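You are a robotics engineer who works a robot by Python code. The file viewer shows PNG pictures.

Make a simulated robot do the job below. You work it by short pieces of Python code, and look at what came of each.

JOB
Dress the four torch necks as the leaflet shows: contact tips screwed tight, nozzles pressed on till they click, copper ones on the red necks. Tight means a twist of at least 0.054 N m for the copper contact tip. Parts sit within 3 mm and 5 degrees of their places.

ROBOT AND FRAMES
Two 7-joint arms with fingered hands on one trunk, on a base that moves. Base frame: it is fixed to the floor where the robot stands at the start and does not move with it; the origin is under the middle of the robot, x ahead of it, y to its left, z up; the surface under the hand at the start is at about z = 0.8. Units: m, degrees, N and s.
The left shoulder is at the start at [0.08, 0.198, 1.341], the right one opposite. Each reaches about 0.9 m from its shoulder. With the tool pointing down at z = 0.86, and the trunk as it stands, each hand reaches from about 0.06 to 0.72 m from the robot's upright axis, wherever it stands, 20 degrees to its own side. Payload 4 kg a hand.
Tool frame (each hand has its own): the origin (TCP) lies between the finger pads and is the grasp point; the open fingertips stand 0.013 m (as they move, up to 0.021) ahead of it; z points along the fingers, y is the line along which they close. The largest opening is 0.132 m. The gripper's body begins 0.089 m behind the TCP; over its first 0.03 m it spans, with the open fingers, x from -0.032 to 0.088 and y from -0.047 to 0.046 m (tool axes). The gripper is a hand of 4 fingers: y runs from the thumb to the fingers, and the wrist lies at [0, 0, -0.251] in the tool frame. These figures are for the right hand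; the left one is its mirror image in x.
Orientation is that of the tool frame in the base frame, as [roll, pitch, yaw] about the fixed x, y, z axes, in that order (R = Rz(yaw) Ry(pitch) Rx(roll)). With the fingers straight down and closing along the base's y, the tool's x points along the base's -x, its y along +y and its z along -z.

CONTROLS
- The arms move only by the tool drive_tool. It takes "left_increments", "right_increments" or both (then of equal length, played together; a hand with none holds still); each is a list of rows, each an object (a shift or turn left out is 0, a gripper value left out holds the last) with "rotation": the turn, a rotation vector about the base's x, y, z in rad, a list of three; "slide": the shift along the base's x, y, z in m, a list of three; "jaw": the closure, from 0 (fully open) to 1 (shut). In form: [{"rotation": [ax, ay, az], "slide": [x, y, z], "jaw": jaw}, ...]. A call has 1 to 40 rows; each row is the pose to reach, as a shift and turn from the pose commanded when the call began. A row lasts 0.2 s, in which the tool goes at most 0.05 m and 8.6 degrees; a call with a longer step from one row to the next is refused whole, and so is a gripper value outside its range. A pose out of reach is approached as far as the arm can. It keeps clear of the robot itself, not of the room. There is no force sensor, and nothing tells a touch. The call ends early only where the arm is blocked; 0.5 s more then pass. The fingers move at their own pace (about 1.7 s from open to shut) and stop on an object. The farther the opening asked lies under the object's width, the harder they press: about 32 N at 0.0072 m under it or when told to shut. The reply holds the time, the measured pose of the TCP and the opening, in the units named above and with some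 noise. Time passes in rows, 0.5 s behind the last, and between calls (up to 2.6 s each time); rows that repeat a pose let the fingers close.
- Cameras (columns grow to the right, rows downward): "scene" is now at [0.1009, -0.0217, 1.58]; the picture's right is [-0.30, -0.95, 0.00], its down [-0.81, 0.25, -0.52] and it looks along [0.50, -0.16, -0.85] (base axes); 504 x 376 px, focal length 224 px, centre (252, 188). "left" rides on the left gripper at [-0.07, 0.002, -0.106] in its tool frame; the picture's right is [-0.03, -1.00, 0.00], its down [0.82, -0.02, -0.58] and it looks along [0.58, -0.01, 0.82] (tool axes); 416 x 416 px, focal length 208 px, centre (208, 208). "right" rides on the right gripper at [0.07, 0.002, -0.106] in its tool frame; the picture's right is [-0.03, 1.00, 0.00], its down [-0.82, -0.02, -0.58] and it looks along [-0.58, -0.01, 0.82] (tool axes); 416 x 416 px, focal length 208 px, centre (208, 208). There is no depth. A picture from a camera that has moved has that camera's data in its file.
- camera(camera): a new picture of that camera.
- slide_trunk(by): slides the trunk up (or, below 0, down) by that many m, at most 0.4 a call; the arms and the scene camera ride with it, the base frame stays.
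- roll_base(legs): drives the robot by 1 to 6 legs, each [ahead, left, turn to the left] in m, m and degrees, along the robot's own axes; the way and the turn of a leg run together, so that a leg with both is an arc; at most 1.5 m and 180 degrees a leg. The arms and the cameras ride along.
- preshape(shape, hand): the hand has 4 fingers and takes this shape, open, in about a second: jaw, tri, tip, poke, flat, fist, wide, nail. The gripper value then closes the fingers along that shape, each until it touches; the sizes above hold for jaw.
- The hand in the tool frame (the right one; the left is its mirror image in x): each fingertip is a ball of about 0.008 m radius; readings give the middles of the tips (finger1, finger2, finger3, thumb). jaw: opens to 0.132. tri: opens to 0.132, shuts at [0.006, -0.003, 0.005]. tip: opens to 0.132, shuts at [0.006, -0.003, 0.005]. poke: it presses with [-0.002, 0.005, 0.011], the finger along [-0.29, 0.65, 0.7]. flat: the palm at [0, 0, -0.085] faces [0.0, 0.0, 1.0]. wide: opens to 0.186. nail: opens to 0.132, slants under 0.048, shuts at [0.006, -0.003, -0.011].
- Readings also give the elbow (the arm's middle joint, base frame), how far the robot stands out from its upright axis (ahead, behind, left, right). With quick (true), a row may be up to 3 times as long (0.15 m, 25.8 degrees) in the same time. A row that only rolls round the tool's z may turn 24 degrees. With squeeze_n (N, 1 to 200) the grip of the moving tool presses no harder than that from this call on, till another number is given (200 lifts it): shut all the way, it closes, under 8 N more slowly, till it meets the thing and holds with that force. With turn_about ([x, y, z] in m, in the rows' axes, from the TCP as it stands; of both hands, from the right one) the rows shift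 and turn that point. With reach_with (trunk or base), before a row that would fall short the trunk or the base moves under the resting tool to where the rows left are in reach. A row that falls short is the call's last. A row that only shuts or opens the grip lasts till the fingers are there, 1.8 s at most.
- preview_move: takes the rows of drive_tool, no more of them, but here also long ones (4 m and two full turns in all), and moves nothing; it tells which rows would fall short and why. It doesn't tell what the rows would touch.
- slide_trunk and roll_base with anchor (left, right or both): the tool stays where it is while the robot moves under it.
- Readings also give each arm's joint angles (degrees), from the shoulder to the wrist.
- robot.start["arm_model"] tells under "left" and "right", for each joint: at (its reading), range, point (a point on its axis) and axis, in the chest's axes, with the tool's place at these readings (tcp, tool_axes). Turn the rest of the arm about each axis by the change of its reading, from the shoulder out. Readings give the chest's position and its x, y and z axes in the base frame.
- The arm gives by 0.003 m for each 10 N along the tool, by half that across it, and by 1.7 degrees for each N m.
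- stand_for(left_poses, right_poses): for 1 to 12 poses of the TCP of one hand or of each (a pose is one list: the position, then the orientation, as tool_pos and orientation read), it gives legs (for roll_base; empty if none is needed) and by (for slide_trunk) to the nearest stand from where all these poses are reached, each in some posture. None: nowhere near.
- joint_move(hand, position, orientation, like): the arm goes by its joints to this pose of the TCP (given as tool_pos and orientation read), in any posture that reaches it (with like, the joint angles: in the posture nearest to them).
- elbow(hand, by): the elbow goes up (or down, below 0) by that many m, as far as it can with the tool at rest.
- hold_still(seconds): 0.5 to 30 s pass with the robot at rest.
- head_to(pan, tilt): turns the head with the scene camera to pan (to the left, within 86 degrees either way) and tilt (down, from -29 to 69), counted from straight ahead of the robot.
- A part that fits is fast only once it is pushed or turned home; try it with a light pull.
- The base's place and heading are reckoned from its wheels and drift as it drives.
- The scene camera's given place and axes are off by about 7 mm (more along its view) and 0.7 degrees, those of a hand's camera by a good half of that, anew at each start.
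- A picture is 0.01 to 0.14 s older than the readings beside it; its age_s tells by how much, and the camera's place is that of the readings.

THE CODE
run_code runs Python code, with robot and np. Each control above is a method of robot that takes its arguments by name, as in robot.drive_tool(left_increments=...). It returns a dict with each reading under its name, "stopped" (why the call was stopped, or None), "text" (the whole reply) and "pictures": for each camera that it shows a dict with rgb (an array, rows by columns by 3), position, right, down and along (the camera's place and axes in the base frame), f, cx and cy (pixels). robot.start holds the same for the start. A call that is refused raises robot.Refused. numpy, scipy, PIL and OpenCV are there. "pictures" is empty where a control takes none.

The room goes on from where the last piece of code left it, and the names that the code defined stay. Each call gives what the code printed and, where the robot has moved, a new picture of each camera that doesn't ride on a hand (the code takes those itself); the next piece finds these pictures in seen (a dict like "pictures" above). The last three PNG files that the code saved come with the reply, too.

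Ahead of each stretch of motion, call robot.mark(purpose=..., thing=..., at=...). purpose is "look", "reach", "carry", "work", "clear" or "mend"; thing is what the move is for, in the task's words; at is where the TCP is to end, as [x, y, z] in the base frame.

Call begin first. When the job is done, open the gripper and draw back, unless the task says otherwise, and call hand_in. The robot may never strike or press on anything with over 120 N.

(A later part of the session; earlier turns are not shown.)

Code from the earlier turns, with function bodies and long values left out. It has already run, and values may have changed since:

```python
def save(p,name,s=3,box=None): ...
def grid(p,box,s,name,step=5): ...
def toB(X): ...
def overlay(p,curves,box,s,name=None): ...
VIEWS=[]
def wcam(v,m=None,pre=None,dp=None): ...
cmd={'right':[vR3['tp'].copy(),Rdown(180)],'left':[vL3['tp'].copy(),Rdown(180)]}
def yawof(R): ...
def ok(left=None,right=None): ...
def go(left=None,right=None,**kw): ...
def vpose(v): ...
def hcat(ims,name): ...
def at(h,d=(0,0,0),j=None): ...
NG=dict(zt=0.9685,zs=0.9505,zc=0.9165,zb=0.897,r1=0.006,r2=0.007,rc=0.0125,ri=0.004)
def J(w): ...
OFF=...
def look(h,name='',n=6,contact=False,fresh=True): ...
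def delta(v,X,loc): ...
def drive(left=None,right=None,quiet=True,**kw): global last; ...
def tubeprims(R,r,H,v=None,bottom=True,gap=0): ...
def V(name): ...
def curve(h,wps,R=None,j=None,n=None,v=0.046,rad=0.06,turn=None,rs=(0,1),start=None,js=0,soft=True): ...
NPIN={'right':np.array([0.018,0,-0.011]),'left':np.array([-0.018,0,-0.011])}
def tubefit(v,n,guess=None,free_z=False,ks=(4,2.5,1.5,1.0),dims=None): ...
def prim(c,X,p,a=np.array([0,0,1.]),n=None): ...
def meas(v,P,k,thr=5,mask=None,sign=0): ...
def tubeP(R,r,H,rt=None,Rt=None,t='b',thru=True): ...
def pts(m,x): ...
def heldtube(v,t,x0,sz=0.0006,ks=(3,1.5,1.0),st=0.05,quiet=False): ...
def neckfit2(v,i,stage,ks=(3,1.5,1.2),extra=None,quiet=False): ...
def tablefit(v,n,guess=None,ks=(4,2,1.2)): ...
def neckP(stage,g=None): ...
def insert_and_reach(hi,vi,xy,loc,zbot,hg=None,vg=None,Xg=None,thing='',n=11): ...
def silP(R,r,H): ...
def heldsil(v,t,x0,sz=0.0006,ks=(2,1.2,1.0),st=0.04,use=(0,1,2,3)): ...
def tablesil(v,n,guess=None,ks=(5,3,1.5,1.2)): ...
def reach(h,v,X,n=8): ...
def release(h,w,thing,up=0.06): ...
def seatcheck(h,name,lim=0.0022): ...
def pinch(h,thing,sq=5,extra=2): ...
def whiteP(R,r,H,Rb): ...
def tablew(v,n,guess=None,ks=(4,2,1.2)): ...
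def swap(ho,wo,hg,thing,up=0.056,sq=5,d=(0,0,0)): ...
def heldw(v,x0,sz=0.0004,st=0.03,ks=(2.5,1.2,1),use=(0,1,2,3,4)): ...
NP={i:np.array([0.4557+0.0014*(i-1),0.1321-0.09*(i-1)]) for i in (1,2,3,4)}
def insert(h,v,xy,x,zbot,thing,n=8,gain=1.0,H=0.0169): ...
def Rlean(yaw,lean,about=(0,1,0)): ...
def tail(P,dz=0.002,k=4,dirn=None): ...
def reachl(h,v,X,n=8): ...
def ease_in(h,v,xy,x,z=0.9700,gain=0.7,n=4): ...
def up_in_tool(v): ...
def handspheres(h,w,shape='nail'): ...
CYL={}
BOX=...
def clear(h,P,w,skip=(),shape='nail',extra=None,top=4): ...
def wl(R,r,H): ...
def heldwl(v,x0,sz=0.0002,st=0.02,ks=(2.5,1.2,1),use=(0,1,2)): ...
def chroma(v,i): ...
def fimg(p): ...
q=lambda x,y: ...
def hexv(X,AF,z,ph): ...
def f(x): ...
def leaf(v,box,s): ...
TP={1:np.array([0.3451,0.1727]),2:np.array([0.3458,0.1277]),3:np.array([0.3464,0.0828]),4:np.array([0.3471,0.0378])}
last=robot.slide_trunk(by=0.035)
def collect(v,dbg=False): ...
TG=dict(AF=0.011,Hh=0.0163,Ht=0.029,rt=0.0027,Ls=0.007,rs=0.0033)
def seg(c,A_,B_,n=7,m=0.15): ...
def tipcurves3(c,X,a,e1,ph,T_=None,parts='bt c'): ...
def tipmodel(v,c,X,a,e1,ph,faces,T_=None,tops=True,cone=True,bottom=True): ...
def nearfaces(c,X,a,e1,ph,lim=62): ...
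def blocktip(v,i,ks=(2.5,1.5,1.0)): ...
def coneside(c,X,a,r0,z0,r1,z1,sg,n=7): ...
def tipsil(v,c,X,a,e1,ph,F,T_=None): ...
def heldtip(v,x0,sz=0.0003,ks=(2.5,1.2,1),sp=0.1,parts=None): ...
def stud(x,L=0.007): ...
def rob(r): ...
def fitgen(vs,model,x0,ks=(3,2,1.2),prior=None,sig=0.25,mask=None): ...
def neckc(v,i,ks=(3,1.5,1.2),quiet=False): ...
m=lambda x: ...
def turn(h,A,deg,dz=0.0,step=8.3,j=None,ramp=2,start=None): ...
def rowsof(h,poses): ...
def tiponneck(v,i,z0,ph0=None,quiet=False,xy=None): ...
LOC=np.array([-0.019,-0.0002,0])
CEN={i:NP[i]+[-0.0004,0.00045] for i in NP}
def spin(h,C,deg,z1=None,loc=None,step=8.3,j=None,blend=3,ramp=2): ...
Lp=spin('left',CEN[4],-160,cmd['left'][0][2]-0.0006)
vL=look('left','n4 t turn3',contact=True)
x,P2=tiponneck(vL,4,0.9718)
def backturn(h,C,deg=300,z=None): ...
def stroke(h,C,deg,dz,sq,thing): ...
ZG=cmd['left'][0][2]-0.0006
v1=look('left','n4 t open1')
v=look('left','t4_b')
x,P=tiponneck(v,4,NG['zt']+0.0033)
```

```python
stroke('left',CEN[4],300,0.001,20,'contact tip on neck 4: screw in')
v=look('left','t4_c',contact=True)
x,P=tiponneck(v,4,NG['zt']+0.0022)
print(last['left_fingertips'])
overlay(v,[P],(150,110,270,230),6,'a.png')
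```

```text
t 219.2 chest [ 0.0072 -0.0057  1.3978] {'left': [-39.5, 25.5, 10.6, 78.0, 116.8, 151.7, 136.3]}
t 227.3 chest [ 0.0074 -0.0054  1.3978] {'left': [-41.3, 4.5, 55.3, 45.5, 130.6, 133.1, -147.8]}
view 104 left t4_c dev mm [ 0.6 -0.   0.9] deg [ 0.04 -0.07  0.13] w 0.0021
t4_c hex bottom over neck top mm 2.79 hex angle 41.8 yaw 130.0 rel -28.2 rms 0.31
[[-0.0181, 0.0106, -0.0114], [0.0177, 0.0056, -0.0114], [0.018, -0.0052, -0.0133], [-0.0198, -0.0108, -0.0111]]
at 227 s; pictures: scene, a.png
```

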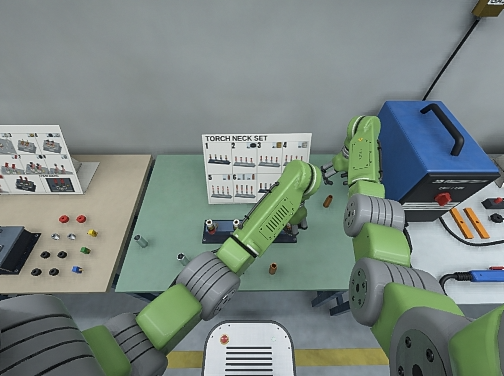

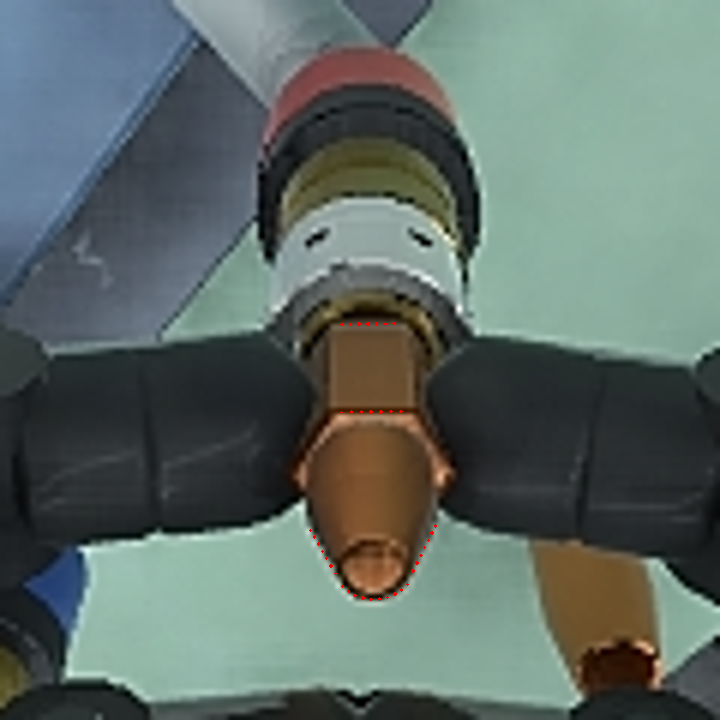

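```python
print([ (k,w['name']) for k,w in enumerate(VIEWS)][-14:])
ims=[grid(V(n),(175,115,245,215),8,None) for n in ('t4_b','t4_c')]
hcat(ims,'a.png')
```

```text
[(91, 't4 at'), (92, 't4 grip'), (93, 't4 lifted'), (94, 'n4 hover t'), (95, 'n4 t mouth'), (96, 'n4 t in'), (97, 'n4 t in2'), (98, 'n4 t turn1'), (99, 'n4 t sq20'), (100, 'n4 t turn2'), (101, 'n4 t turn3'), (102, 'n4 t open1'), (103, 't4_b'), (104, 't4_c')]
at 227 s; pictures: a.png
```

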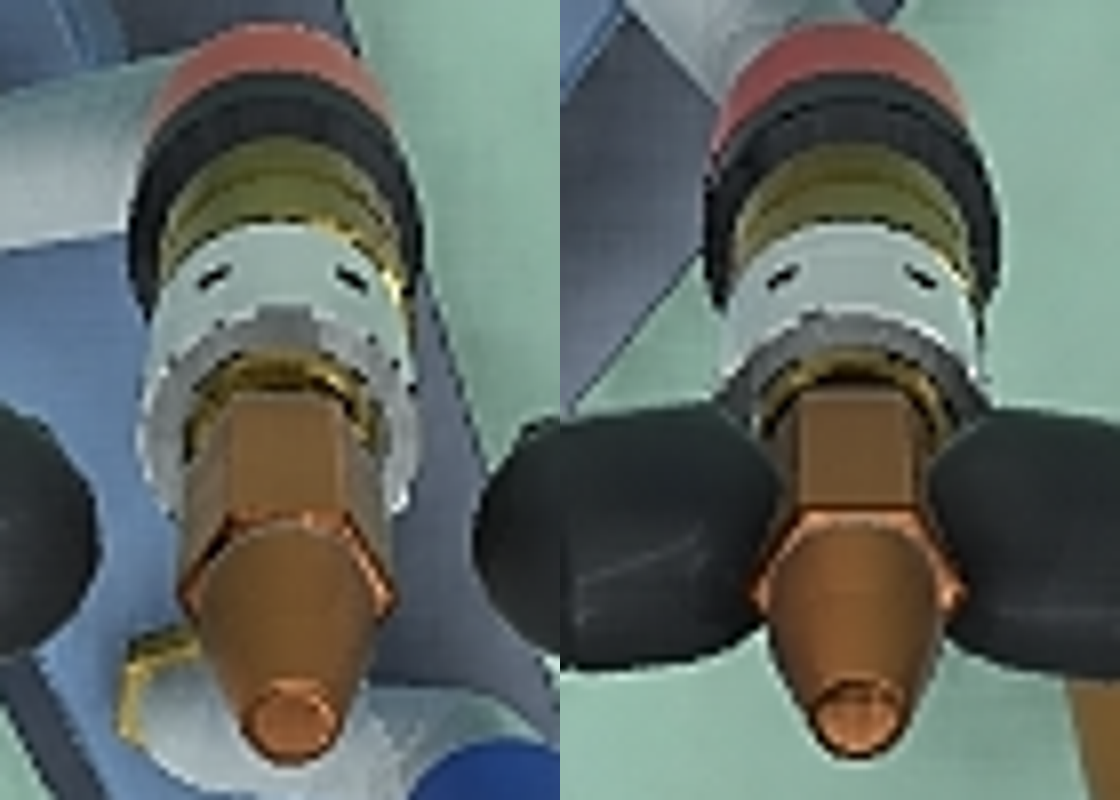

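```python
def whitec(v,i,xy0=None):
    c=wcam(v)
    if xy0 is None: xy0,_=neckc(v,i,quiet=True)
    m=lambda x:[(v,prim(c,np.r_[x,0],('arc',0.0096,0.9485,-55,55),n=24),0)]
    x,sd,e,E=fitgen(None,m,xy0,ks=(2,1.2,1));return x,pts(m,x),e
def tiph(v,i,z0):
    xy0,_=neckc(v,i,quiet=True);xy,P0,e=whitec(v,i,xy0)
    tRm=vpose(v)[1];d=tRm.T@np.r_[xy-xy0,0]
    xy=xy0+(tRm@np.r_[d[0],0,0])[:2]
    print('white-collar mm',(d*1000).round(2),round(e,2),end=' | ')
    x,P=tiponneck(v,i,NG['zt']+z0,xy=xy);return x,np.vstack([P,P0])
for n in ['n4 t in','n4 t in2','n4 t turn1','n4 t sq20','n4 t turn2','n4 t turn3','n4 t open1','t4_b','t4_c']:
    x,P=tiph(V(n),4,0.0035)
overlay(V('t4_c'),[P],(175,115,245,215),8,'a.png')
```

```text
white-collar mm [ 0.52 -0.1   0.  ] 0.21 | n4 t in hex bottom over neck top mm 3.64 hex angle 28.9 yaw 90.0 rel -1.1 rms 0.51
white-collar mm [0.52 0.17 0.  ] 0.14 | n4 t in2 hex bottom over neck top mm 3.43 hex angle 2.2 yaw 90.0 rel -27.8 rms 0.36
white-collar mm [ 0.45 -0.05 -0.  ] 0.15 | n4 t turn1 hex bottom over neck top mm 3.48 hex angle 58.0 yaw 330.0 rel 28.0 rms 0.34
white-collar mm [ 0.45 -0.04 -0.  ] 0.22 | n4 t sq20 hex bottom over neck top mm 3.35 hex angle 55.3 yaw 330.0 rel 25.3 rms 0.36
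white-collar mm [ 0.34 -0.11  0.  ] 0.22 | n4 t turn2 hex bottom over neck top mm 3.27 hex angle 18.7 yaw 290.0 rel 28.7 rms 0.31
white-collar mm [0.48 0.1  0.  ] 0.16 | n4 t turn3 hex bottom over neck top mm 2.98 hex angle 48.8 yaw 130.0 rel -21.2 rms 0.32
white-collar mm [ 0.4  -0.04  0.  ] 0.26 | n4 t open1 hex bottom over neck top mm 2.49 hex angle 51.5 yaw 70.0 rel -18.5 rms 0.4
white-collar mm [ 0.42 -0.06  0.  ] 0.26 | t4_b hex bottom over neck top mm 2.48 hex angle 54.0 yaw 70.0 rel -16.0 rms 0.41
white-collar mm [0.49 0.1  0.  ] 0.25 | t4_c hex bottom over neck top mm 2.12 hex angle 39.9 yaw 130.0 rel 29.9 rms 0.17
at 227 s; pictures: a.png
```

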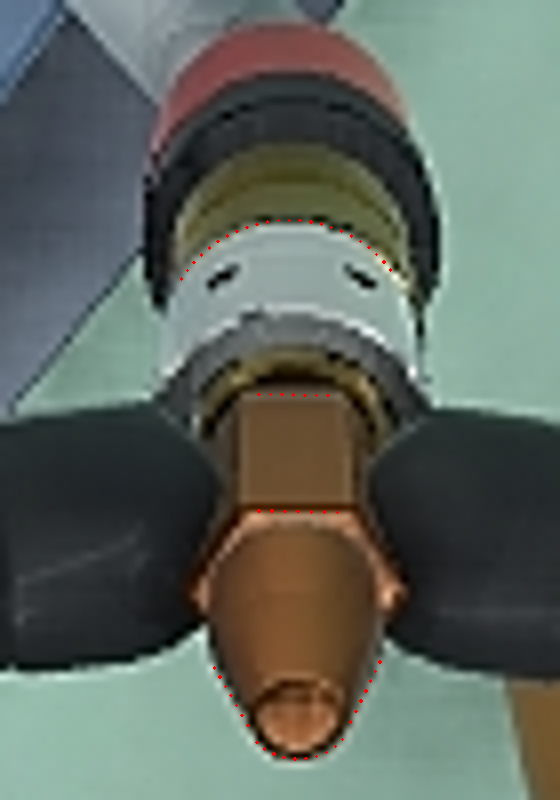

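```python
backturn('left',CEN[4],300,ZG-0.001)
v=look('left','t4_d');x,P=tiph(v,4,0.002)
stroke('left',CEN[4],300,0.0007,20,'contact tip on neck 4: screw in')
v=look('left','t4_e',contact=True);x,P=tiph(v,4,0.0014)
print(last['left_fingertips'])
hcat([grid(V(n),(175,115,245,215),7,None) for n in ('t4_c','t4_d','t4_e')],'a.png')
```

```text
t 228.7 chest [ 0.0064 -0.0043  1.3974] {'left': [-41.3, 4.4, 55.2, 45.6, 130.7, 133.0, -147.6]}
t 233.2 chest [ 0.0066 -0.0045  1.3974] {'left': [-39.5, 25.3, 11.0, 77.6, 117.1, 151.2, 136.9]}
view 105 left t4_d dev mm [-0.5 -0.7  0.2] deg [0.09 0.28 0.24] w 0.0213
white-collar mm [ 0.46 -0.1   0.  ] 0.34 | t4_d hex bottom over neck top mm 1.85 hex angle 32.9 yaw 70.0 rel 22.9 rms 0.41
t 234.5 chest [ 0.007  -0.0043  1.3975] {'left': [-39.5, 25.4, 10.9, 77.5, 117.2, 151.1, 136.8]}
t 242.6 chest [ 0.0072 -0.0044  1.3975] {'left': [-41.1, 4.6, 55.4, 45.0, 131.1, 132.7, -147.8]}
view 106 left t4_e dev mm [ 0.8 -0.1 -0.3] deg [ 0.02  0.24 -0.09] w 0.0023
white-collar mm [ 0.37 -0.06  0.  ] 0.15 | t4_e hex bottom over neck top mm 0.66 hex angle 37.5 yaw 130.0 rel 27.5 rms 0.36
[[-0.0182, 0.0109, -0.0096], [0.0181, 0.0043, -0.0126], [0.0182, -0.0051, -0.0129], [-0.0179, -0.0115, -0.0114]]
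at 243 s; pictures: scene, a.png
```

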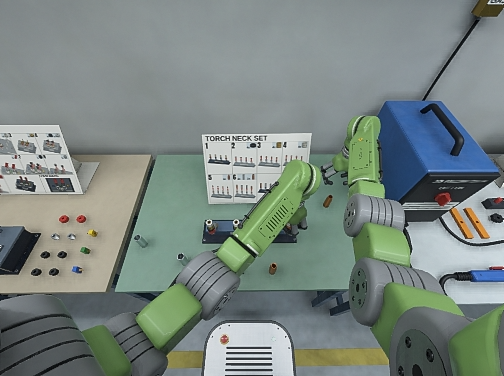

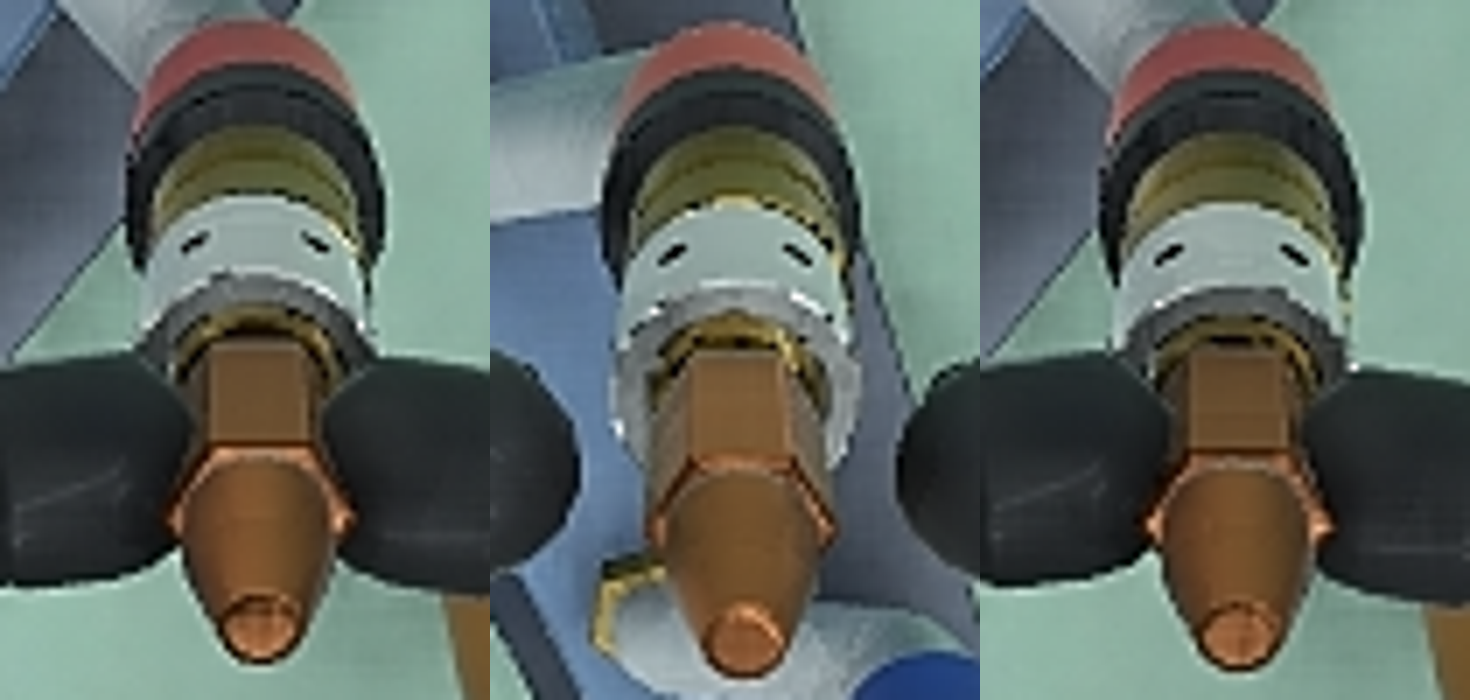

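```python
backturn('left',CEN[4],300,ZG-0.0015)
v=look('left','t4_f');x,P=tiph(v,4,0.001)
stroke('left',CEN[4],280,0.0005,20,'contact tip on neck 4: screw in and tighten')
v=look('left','t4_g',contact=True);x,P=tiph(v,4,0.0003)
print(last['left_fingertips'])
hcat([grid(V(n),(175,115,245,215),7,None) for n in ('t4_e','t4_f','t4_g')],'a.png')
```

```text
t 244.0 chest [ 0.0056 -0.0052  1.3977] {'left': [-41.1, 4.5, 55.4, 45.1, 131.2, 132.8, -147.6]}
t 248.7 chest [ 0.0059 -0.0054  1.3977] {'left': [-39.5, 25.2, 11.1, 77.5, 118.0, 150.3, 137.6]}
view 107 left t4_f dev mm [-0.4 -0.6  0.3] deg [-0.18  0.24  0.15] w 0.0217
white-collar mm [ 0.47  0.   -0.  ] 0.14 | t4_f hex bottom over neck top mm 1.05 hex angle 43.2 yaw 70.0 rel -26.8 rms 0.36
t 250.2 chest [ 0.0086 -0.0049  1.398 ] {'left': [-39.5, 25.1, 11.0, 77.5, 118.1, 150.2, 137.5]}
t 257.9 chest [ 0.0068 -0.0052  1.3946] {'left': [-41.9, 5.7, 51.7, 49.4, 129.3, 135.6, -129.0]}
view 108 left t4_g dev mm [ 1.2  0.1 -0.7] deg [-0.32  0.16 -0.05] w 0.0014
white-collar mm [ 0.57  0.11 -0.  ] 0.12 | t4_g hex bottom over neck top mm -0.17 hex angle 9.1 yaw 150.0 rel -20.9 rms 0.37
[[-0.0182, 0.0114, -0.0108], [0.018, 0.0049, -0.0119], [0.0182, -0.0053, -0.0118], [-0.0189, -0.0108, -0.0093]]
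at 258 s; pictures: scene, a.png
```

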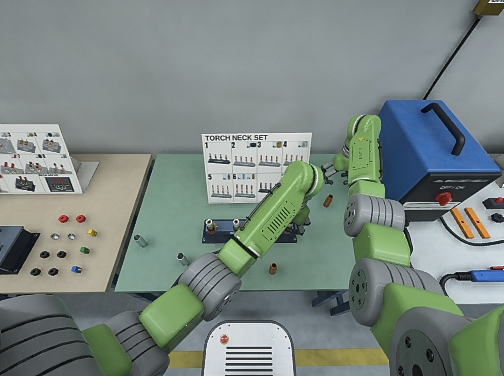

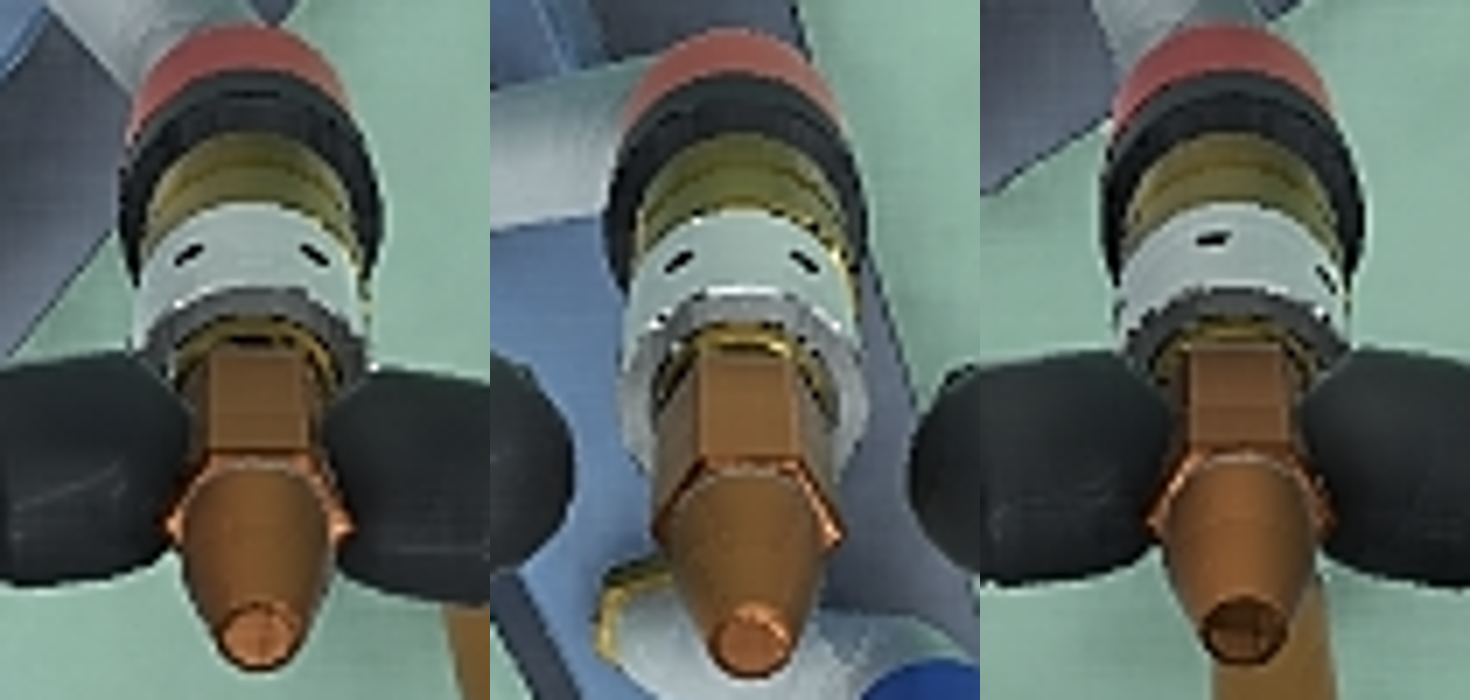

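```python
print(TG)
print([j['range'] for j in robot.start['arm_model']['left']['joints']] if 'joints' in robot.start['arm_model']['left'] else robot.start['arm_model']['left'])
hcat([grid(V(n),(190,155,232,215),12,None) for n in ('t4_e','t4_f','t4_g')],'a.png')
```

```text
{'AF': 0.011, 'Hh': np.float64(0.016088067618107982), 'Ht': np.float64(0.028555570514999885), 'rt': np.float64(0.0027709800741551245), 'Ls': 0.007, 'rs': 0.0033, 'rc': np.float64(0.005122988146969734), 'zc': 0.0205}
{'at': [-7.19, -59.37, 95.11, 79.77, 113.78, 155.15, -149.02], 'range': [[-107.0, 107.0], [-66.0, 124.0], [-26.0, 95.0], [2.0, 147.0], [-164.0, 164.0], [-164.0, 164.0], [-172.0, 172.0]], 'point': [[0.0788, 0.1975, 0.1003], [0.0789, 0.1975, 0.0002], [-0.0644, 0.2156, -0.0855], [0.062, 0.1996, -0.2006], [0.1648, 0.1866, -0.191], [0.3505, 0.1632, -0.1015], [0.3506, 0.1632, -0.1715]], 'axis': [[-0.0008, -0.0001, 1.0], [-0.1252, -0.9921, -0.0002], [-0.1252, -0.9921, -0.0002], [-0.1252, -0.9921, -0.0002], [-0.895, 0.1131, -0.4314], [-0.7431, 0.4457, 0.4991], [-0.0013, 0.0002, 1.0]], 'slides': [False, False, False, False, False, False, False], 'tcp': [0.3509, 0.1631, -0.3528], 'tool_axes': [[-1.0, -0.0002, -0.0013], [-0.0002, 1.0, -0.0002], [0.0013, -0.0002, -1.0]]}
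at 258 s; pictures: a.png
```

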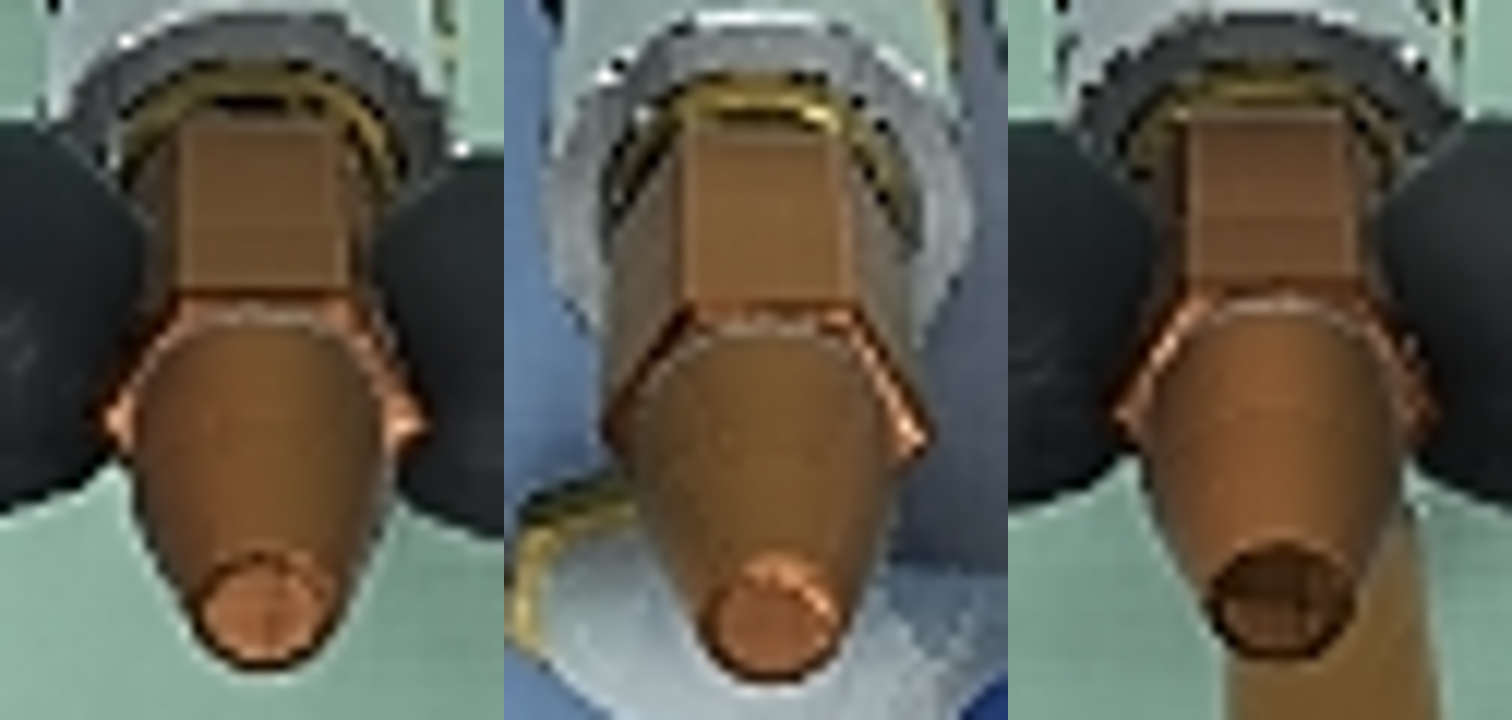

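```python
P=spin('left',CEN[4],-32,cmd['left'][0][2])
robot.mark(purpose="work",thing="contact tip on neck 4: tighten",at=toB(P[-1][0]).tolist())
go(left=P)
v=look('left','t4_h',contact=True);x,P=tiph(v,4,0.0)
print(last['left_fingertips'])
hcat([grid(V(n),(190,155,232,215),12,None) for n in ('t4_g','t4_h')],'a.png')
```

```text
t 259.5 chest [ 0.0069 -0.0054  1.3946] {'left': [-40.6, 4.9, 56.3, 43.6, 131.3, 132.6, -160.0]}
view 109 left t4_h dev mm [ 0.5 -0.2  0.1] deg [0.08 0.41 0.1 ] w 0.0014
white-collar mm [ 0.52 -0.02  0.  ] 0.13 | t4_h hex bottom over neck top mm 0.12 hex angle 26.8 yaw 118.0 rel 28.8 rms 0.32
[[-0.0182, 0.0114, -0.0108], [0.018, 0.0049, -0.0119], [0.0182, -0.0053, -0.0118], [-0.0189, -0.0108, -0.0093]]
at 259 s; pictures: scene, a.png
```

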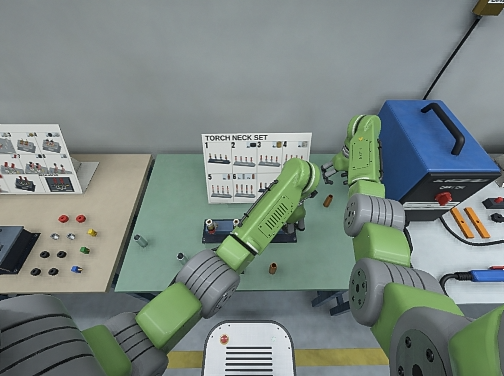

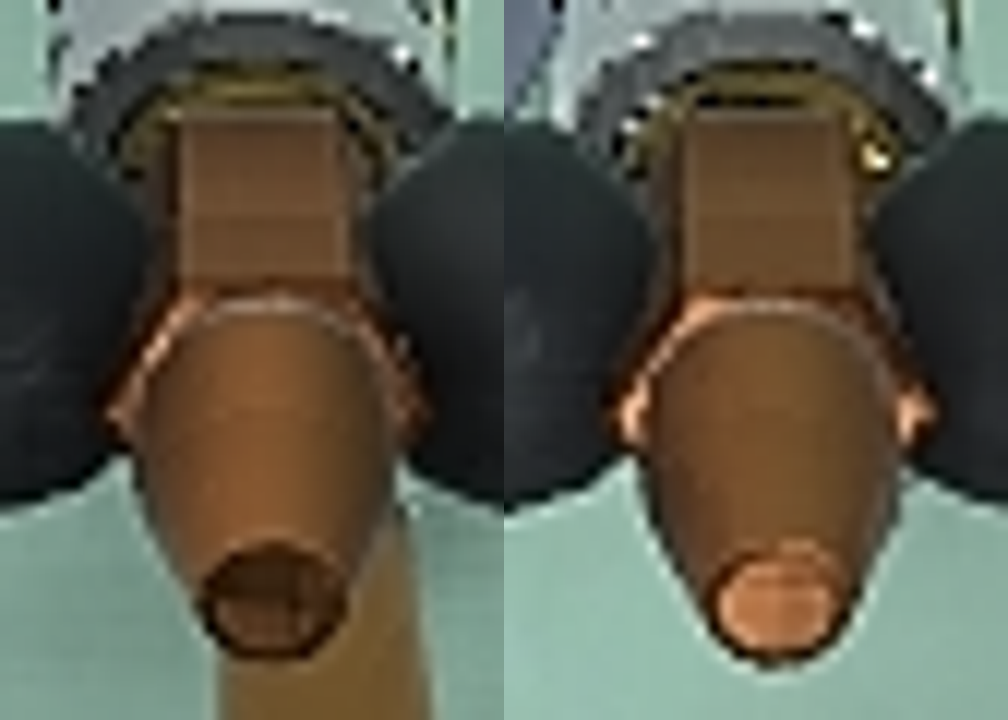

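```python
backturn('left',CEN[4],300,ZG-0.002)
v=look('left','t4_i');x,P=tiph(v,4,0.0)
stroke('left',CEN[4],100,0.0002,20,'contact tip on neck 4: tighten')
v=look('left','t4_j',contact=True);x,P=tiph(v,4,-0.0003)
print(last['left_fingertips'])
hcat([grid(V(n),(190,155,232,215),12,None) for n in ('t4_h','t4_i','t4_j')],'a.png')
```

```text
t 260.8 chest [ 0.0067 -0.0042  1.395 ] {'left': [-40.7, 4.8, 56.3, 43.8, 131.4, 132.6, -159.8]}
t 265.5 chest [ 0.0068 -0.0044  1.395 ] {'left': [-39.4, 25.8, 11.3, 76.6, 117.8, 150.4, 125.3]}
view 110 left t4_i dev mm [-0.4  0.1 -0.3] deg [-0.1   0.12  0.13] w 0.0217
white-collar mm [ 0.36 -0.    0.  ] 0.17 | t4_i hex bottom over neck top mm -0.54 hex angle 25.3 yaw 58.0 rel 27.3 rms 0.3
t 267.0 chest [ 0.0058 -0.0043  1.3952] {'left': [-39.4, 25.8, 11.3, 76.6, 117.8, 150.4, 125.2]}
t 270.3 chest [ 0.0062 -0.0051  1.3942] {'left': [-41.6, 25.8, 20.3, 63.4, 124.9, 141.3, 34.6]}
view 111 left t4_j dev mm [-0.8  0.9  0.1] deg [ 0.11  0.17 -0.07] w 0.003
white-collar mm [ 0.49  0.05 -0.  ] 0.15 | t4_j hex bottom over neck top mm -0.62 hex angle 47.8 yaw 318.0 rel 29.8 rms 0.24
[[-0.0176, 0.0111, -0.0105], [0.0175, 0.005, -0.0131], [0.0184, -0.0058, -0.0122], [-0.0179, -0.0106, -0.0115]]
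at 270 s; pictures: scene, a.png
```

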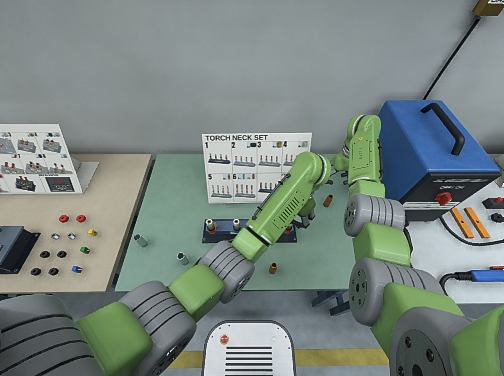

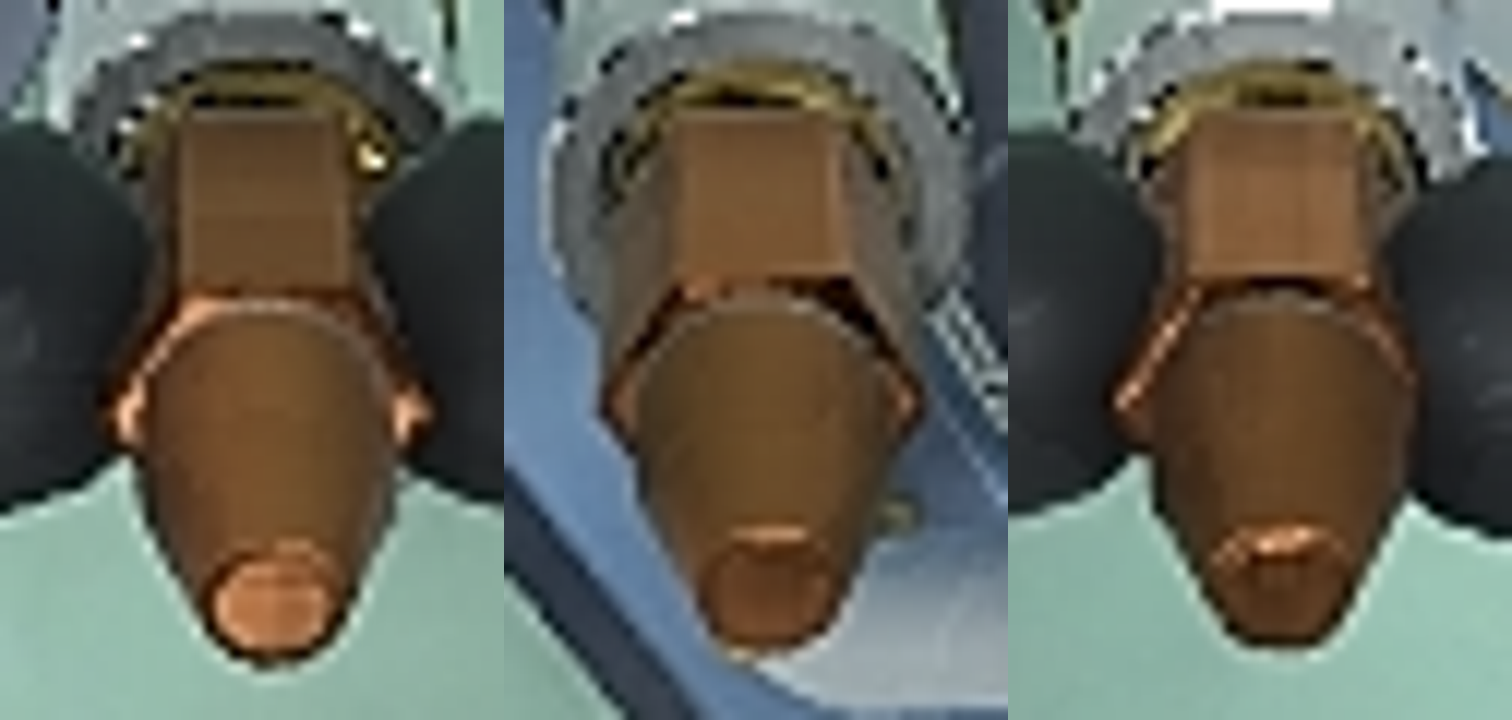

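```python
def more(i,deg,dz,name,z0=-0.0008):
    P=spin('left',CEN[i],-deg,cmd['left'][0][2]-dz)
    robot.mark(purpose="work",thing=f"contact tip on neck {i}: tighten",at=toB(P[-1][0]).tolist())
    go(left=P)
    v=look('left',name,contact=True);x,P=tiph(v,i,z0);print(last['left_fingertips']);return v
v=more(4,100,0.0002,'t4_k')
hcat([grid(V(n),(190,155,232,215),12,None) for n in ('t4_j','t4_k')],'a.png')
```

```text
t 273.9 chest [ 0.0059 -0.0032  1.3961] {'left': [-43.6, 14.0, 38.8, 55.7, 126.5, 139.4, -61.8]}
view 112 left t4_k dev mm [ 0.1  0.8 -0.1] deg [0.1  0.34 0.09] w 0.0025
white-collar mm [0.35 0.16 0.  ] 0.16 | t4_k hex bottom over neck top mm -0.82 hex angle 8.0 yaw 218.0 rel 30.0 rms 0.29
[[-0.0175, 0.0107, -0.0107], [0.0175, 0.005, -0.0131], [0.0184, -0.0058, -0.0122], [-0.0179, -0.0106, -0.0115]]
at 274 s; pictures: scene, a.png
```

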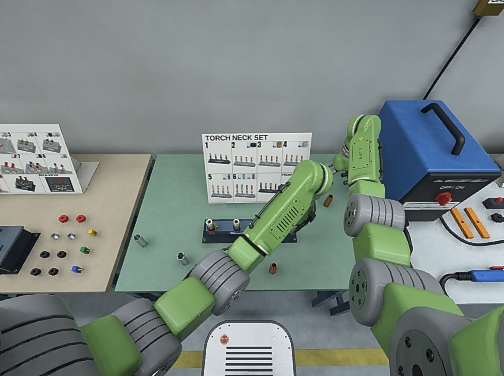

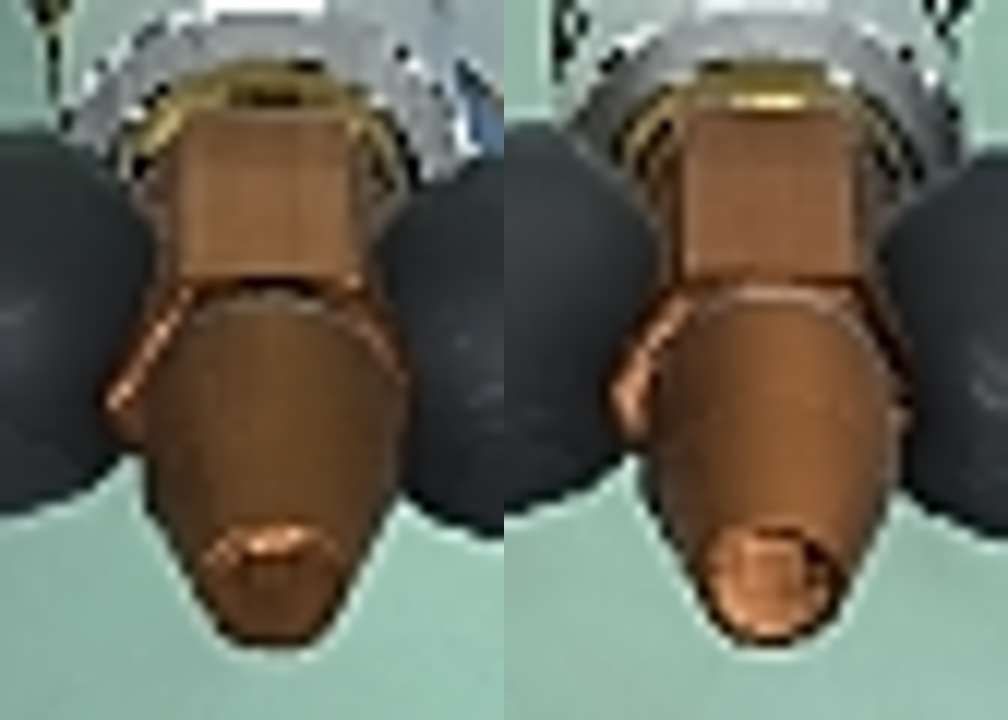

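```python
v=more(4,100,0.0002,'t4_l',-0.001)
hcat([grid(V(n),(190,155,232,215),12,None) for n in ('t4_k','t4_l')],'a.png')
```

```text
t 277.2 chest [ 0.0057 -0.0034  1.3961] {'left': [-40.8, 4.5, 57.1, 43.1, 131.5, 132.0, -159.4]}
view 113 left t4_l dev mm [0.4 0.3 1. ] deg [0.   0.15 0.19] w 0.0021
white-collar mm [0.45 0.12 0.  ] 0.16 | t4_l hex bottom over neck top mm -1.01 hex angle 31.4 yaw 118.0 rel -26.6 rms 0.21
[[-0.0175, 0.0107, -0.0107], [0.0175, 0.005, -0.0131], [0.0184, -0.0058, -0.0122], [-0.0188, -0.0106, -0.011]]
at 277 s; pictures: scene, a.png
```

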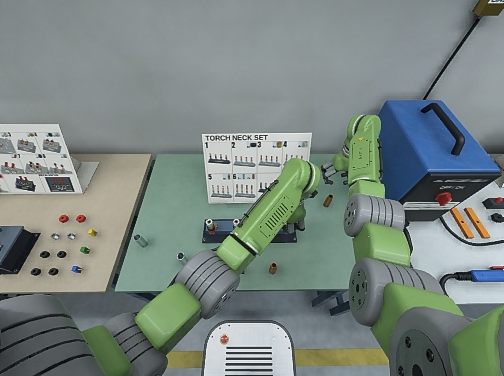

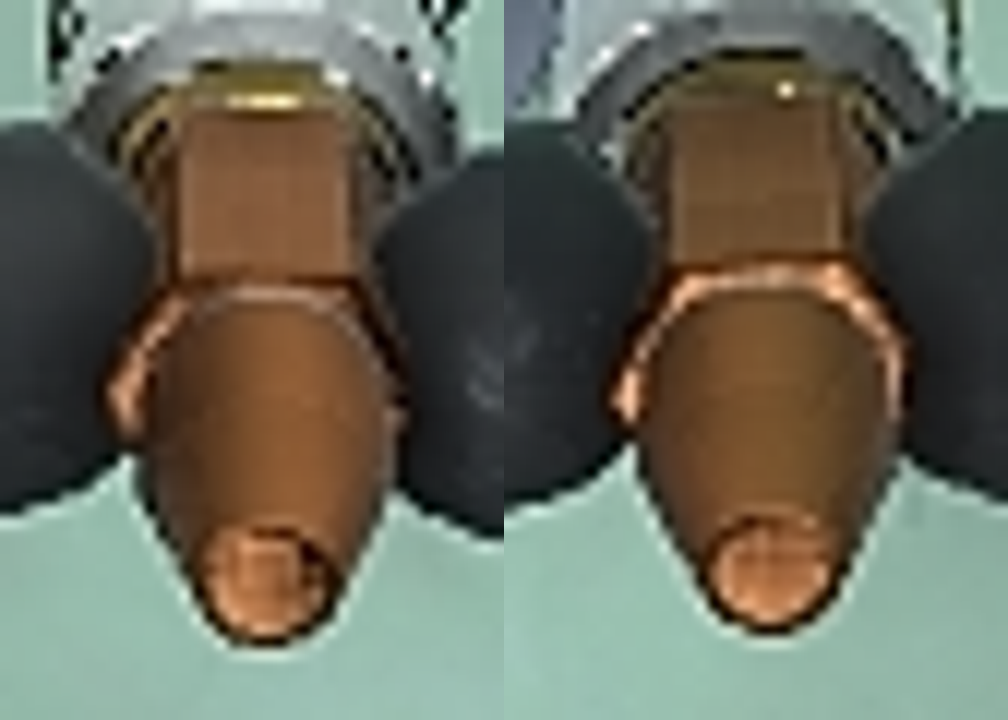

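```python
backturn('left',CEN[4],240,ZG-0.0027)
v=look('left','t4_m');x,P=tiph(v,4,-0.001)
stroke('left',CEN[4],45,0.0,20,'contact tip on neck 4: tighten')
v=look('left','t4_n',contact=True);x,P=tiph(v,4,-0.001)
print(last['left_fingertips'])
hcat([grid(V(n),(190,155,232,215),12,None) for n in ('t4_l','t4_m','t4_n')],'a.png')
```

```text
t 278.6 chest [ 0.0058 -0.0044  1.3938] {'left': [-40.8, 4.4, 57.1, 43.1, 131.6, 132.0, -159.4]}
t 282.6 chest [ 0.0061 -0.0048  1.3938] {'left': [-40.2, 27.0, 16.3, 67.2, 123.1, 143.7, 71.6]}
view 114 left t4_m dev mm [ 0.2 -0.9  0.8] deg [0.15 0.25 0.22] w 0.0215
white-collar mm [ 0.21 -0.33  0.  ] 0.43 | t4_m hex bottom over neck top mm -1.12 hex angle 30.4 yaw 358.0 rel -27.6 rms 0.25
t 284.1 chest [ 0.007  -0.0063  1.3943] {'left': [-40.3, 27.0, 16.3, 67.2, 123.2, 143.6, 71.6]}
t 286.0 chest [ 0.0075 -0.0069  1.3948] {'left': [-41.9, 25.6, 21.4, 62.5, 125.1, 140.9, 30.5]}
view 115 left t4_n dev mm [ 1.5 -2.9  1.8] deg [0.21 0.13 0.34] w 0.0026
white-collar mm [ 0.5  -0.08 -0.  ] 0.18 | t4_n hex bottom over neck top mm -0.87 hex angle 34.8 yaw 313.0 rel 21.8 rms 0.24
[[-0.0182, 0.0096, -0.0097], [0.0176, 0.006, -0.0124], [0.0178, -0.0061, -0.0118], [-0.0171, -0.0117, -0.0101]]
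at 286 s; pictures: scene, a.png
```

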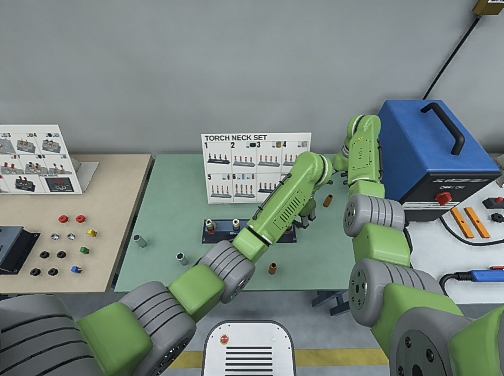

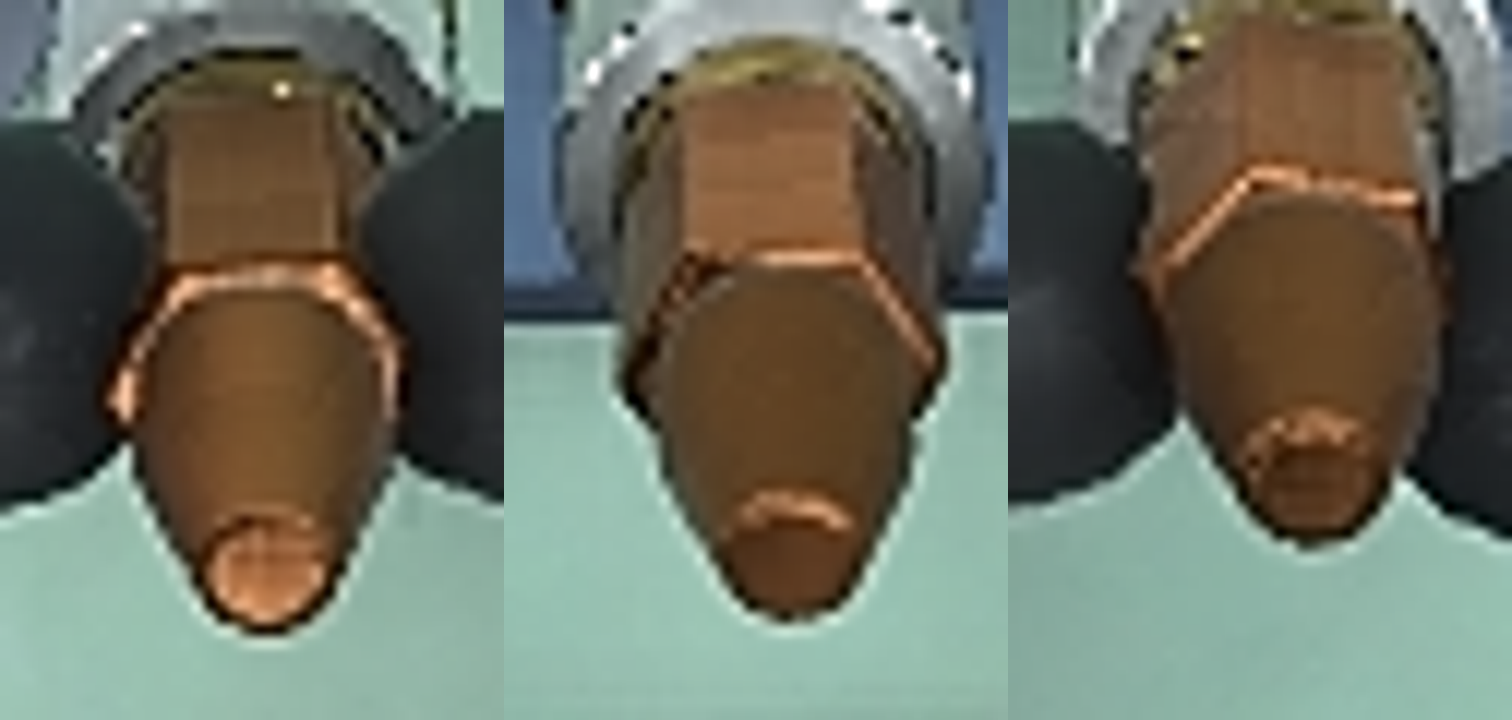

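```python
robot.mark(purpose="work",thing="contact tip on neck 4: last twist with a firm grip",at=toB(cmd['left'][0]).tolist())
drive(left=[at('left',j=J(0.022))])
go(left=spin('left',CEN[4],25,ZG-0.0027))
v=look('left','t4_o');x,P=tiph(v,4,-0.001)
stroke('left',CEN[4],35,0.0,32,'contact tip on neck 4: tighten')
v=look('left','t4_p',contact=True);x,P=tiph(v,4,-0.001)
print(last['left_fingertips'])
hcat([grid(V(n),(190,145,232,215),10,None) for n in ('t4_n','t4_o','t4_p')],'a.png')
```

```text
t 287.4 chest [ 0.0053 -0.0034  1.3952] {'left': [-41.9, 25.3, 21.4, 62.5, 125.1, 140.9, 30.2]}
t 288.9 chest [ 0.0055 -0.0036  1.3952] {'left': [-40.9, 26.4, 18.4, 65.1, 124.3, 141.9, 53.3]}
view 116 left t4_o dev mm [-0.3  0.4 -0.3] deg [ 0.21  0.1  -0.1 ] w 0.0222
white-collar mm [ 0.44 -0.13 -0.  ] 0.2 | t4_o hex bottom over neck top mm -1.03 hex angle 29.8 yaw 338.0 rel -8.2 rms 0.18
t 290.4 chest [ 0.0065 -0.0047  1.3942] {'left': [-40.9, 26.3, 18.3, 65.2, 124.4, 141.8, 53.3]}
t 292.2 chest [ 0.0064 -0.0069  1.3949] {'left': [-42.1, 24.6, 22.6, 61.9, 126.0, 140.0, 21.1]}
view 117 left t4_p dev mm [-0.3 -2.3 -0.7] deg [-0.1   0.01 -0.05] w 0.0027
white-collar mm [ 0.33  0.02 -0.  ] 0.16 | t4_p hex bottom over neck top mm -1.12 hex angle 29.8 yaw 303.0 rel 26.8 rms 0.28
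[[-0.018, 0.0104, -0.0111], [0.0188, 0.0053, -0.0132], [0.0178, -0.0049, -0.0128], [-0.0172, -0.0114, -0.011]]
at 292 s; pictures: scene, a.png
```

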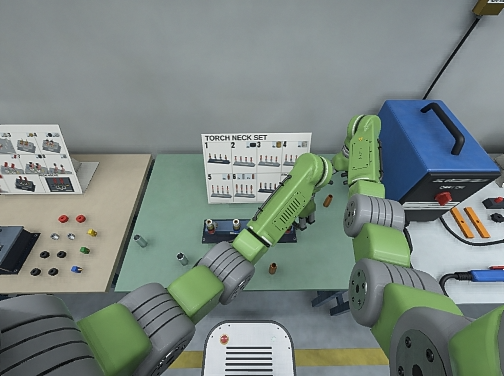

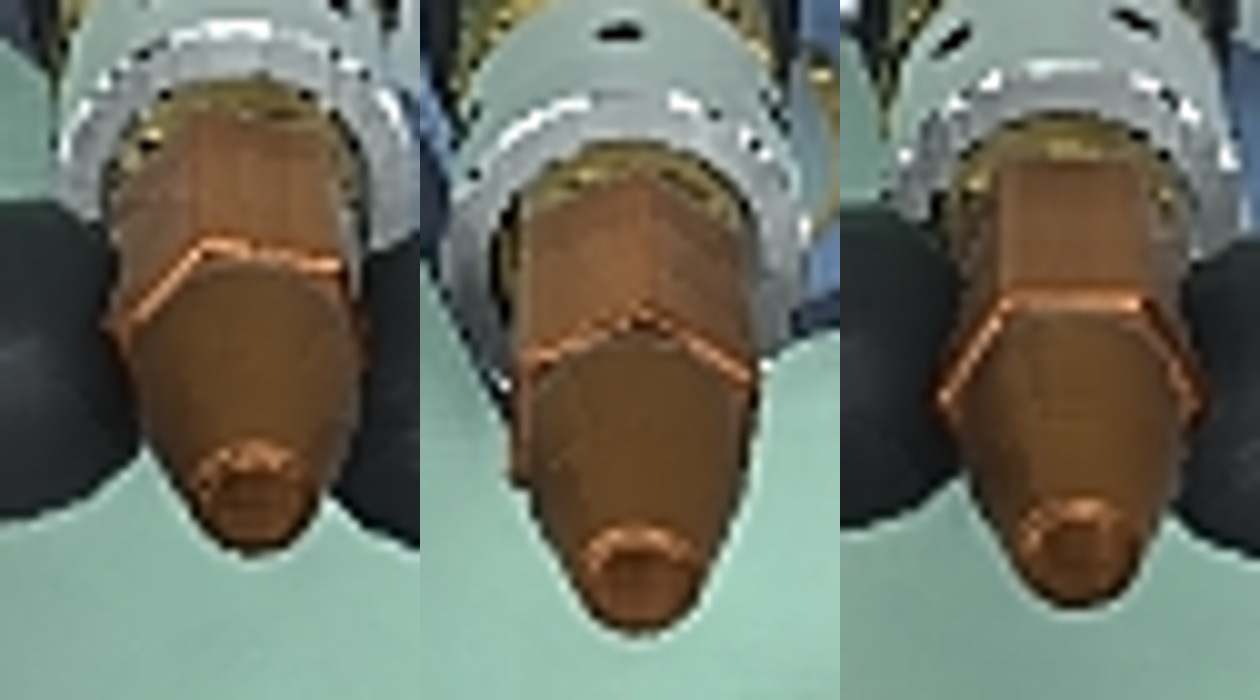

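```python
print(CYL); print(BOX)
for n in ['t4 at','t4 grip','t4 lifted','n4 hover t','n4 t mouth','n4 t in','n4 t in2']:
    w=V(n);print(n,w['cmd'][0].round(4),round(yawof(w['cmd'][1]),1),w['w'])
print(VIEWS[90]['name'],VIEWS[90]['cmd'][0])
print(TP,NPIN)
```

```text
{'col1': (array([0.4557, 0.1321]), 0.014, 0.885, 0.929), 'stack1': (array([0.4557, 0.1321]), 0.0105, 0.929, 0.969), 't1': (array([0.3451, 0.1727]), 0.0065, 0.8, 0.843), 'pipe1': (array([0.4807, 0.1321]), 0.025, 0.8, 0.89), 'col2': (array([0.4571, 0.0421]), 0.014, 0.885, 0.929), 'stack2': (array([0.4571, 0.0421]), 0.0105, 0.929, 0.969), 't2': (array([0.3458, 0.1277]), 0.0065, 0.8, 0.843), 'pipe2': (array([0.4821, 0.0421]), 0.025, 0.8, 0.89), 'col3': (array([ 0.4585, -0.0479]), 0.014, 0.885, 0.929), 'stack3': (array([ 0.4585, -0.0479]), 0.0105, 0.929, 0.969), 't3': (array([0.3464, 0.0828]), 0.0065, 0.8, 0.843), 'pipe3': (array([ 0.4835, -0.0479]), 0.025, 0.8, 0.89), 'col4': (array([ 0.4599, -0.1379]), 0.014, 0.885, 0.929), 'stack4': (array([ 0.4599, -0.1379]), 0.0105, 0.929, 0.969), 't4': (array([0.3471, 0.0378]), 0.001, 0.8, 0.801), 'pipe4': (array([ 0.4849, -0.1379]), 0.025, 0.8, 0.89), 'sn1': (array([0.44 , 0.405]), 0.0125, 0.8, 0.872), 'sn2': (array([0.371, 0.237]), 0.0125, 0.8, 0.872), 'cn': (array([ 0.6249, -0.3367]), 0.0125, 0.8, 0.872), 'cn2': (array([ 0.3429, -0.0859]), 0.0125, 0.8, 0.872)}
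{'table': ([0.27, -0.47, 0.7], [1.0, 0.46, 0.8012]), 'block': ([0.328, 0.015, 0.8], [0.364, 0.197, 0.8133]), 'plate': ([0.449, -0.19, 0.8], [0.54, 0.185, 0.81]), 'bar': ([0.478, -0.17, 0.8], [0.525, 0.165, 0.84]), 'welder': ([0.52, -0.9, 0.8], [1.0, -0.54, 1.15]), 'card0': ([0.627, -0.245, 0.8], [0.85, 0.178, 0.8250000000000001]), 'card1': ([0.6395, -0.245, 0.8250000000000001], [0.85, 0.178, 0.8500000000000001]), 'card2': ([0.652, -0.245, 0.8500000000000001], [0.85, 0.178, 0.8750000000000001]), 'card3': ([0.6645, -0.245, 0.875], [0.85, 0.178, 0.9]), 'card4': ([0.677, -0.245, 0.9], [0.85, 0.178, 0.925]), 'card5': ([0.6895, -0.245, 0.925], [0.85, 0.178, 0.9500000000000001]), 'card6': ([0.702, -0.245, 0.9500000000000001], [0.85, 0.178, 0.9750000000000001]), 'card7': ([0.7145, -0.245, 0.9750000000000001], [0.85, 0.178, 1.0]), 'card8': ([0.727, -0.245, 1.0], [0.85, 0.178, 1.025]), 'card9': ([0.7395, -0.245, 1.0250000000000001], [0.85, 0.178, 1.05]), 'card10': ([0.752, -0.245, 1.05], [0.85, 0.178, 1.075]), 'card11': ([0.7645, -0.245, 1.0750000000000002], [0.85, 0.178, 1.1])}
t4 at [0.3572 0.0237 0.8105] 300.0 0.0221
t4 grip [0.3579 0.0243 0.8105] 300.0 0.0047
t4 lifted [0.3579 0.0243 0.8505] 300.0 0.0043
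n4 hover t [ 0.4611 -0.1183  0.9796] 90.0 0.0036
n4 t mouth [ 0.4607 -0.1169  0.9756] 90.0 0.0036
n4 t in [ 0.4615 -0.1171  0.9726] 90.0 0.0032
n4 t in2 [ 0.4615 -0.1169  0.9696] 90.0 0.0042
t4 hover [0.3569 0.0237 0.8504]
{1: array([0.3451, 0.1727]), 2: array([0.3458, 0.1277]), 3: array([0.3464, 0.0828]), 4: array([0.3471, 0.0378])} {'right': array([ 0.018,  0.   , -0.011]), 'left': array([-0.018,  0.   , -0.011])}
at 292 s; pictures: none, as the robot has not moved
```

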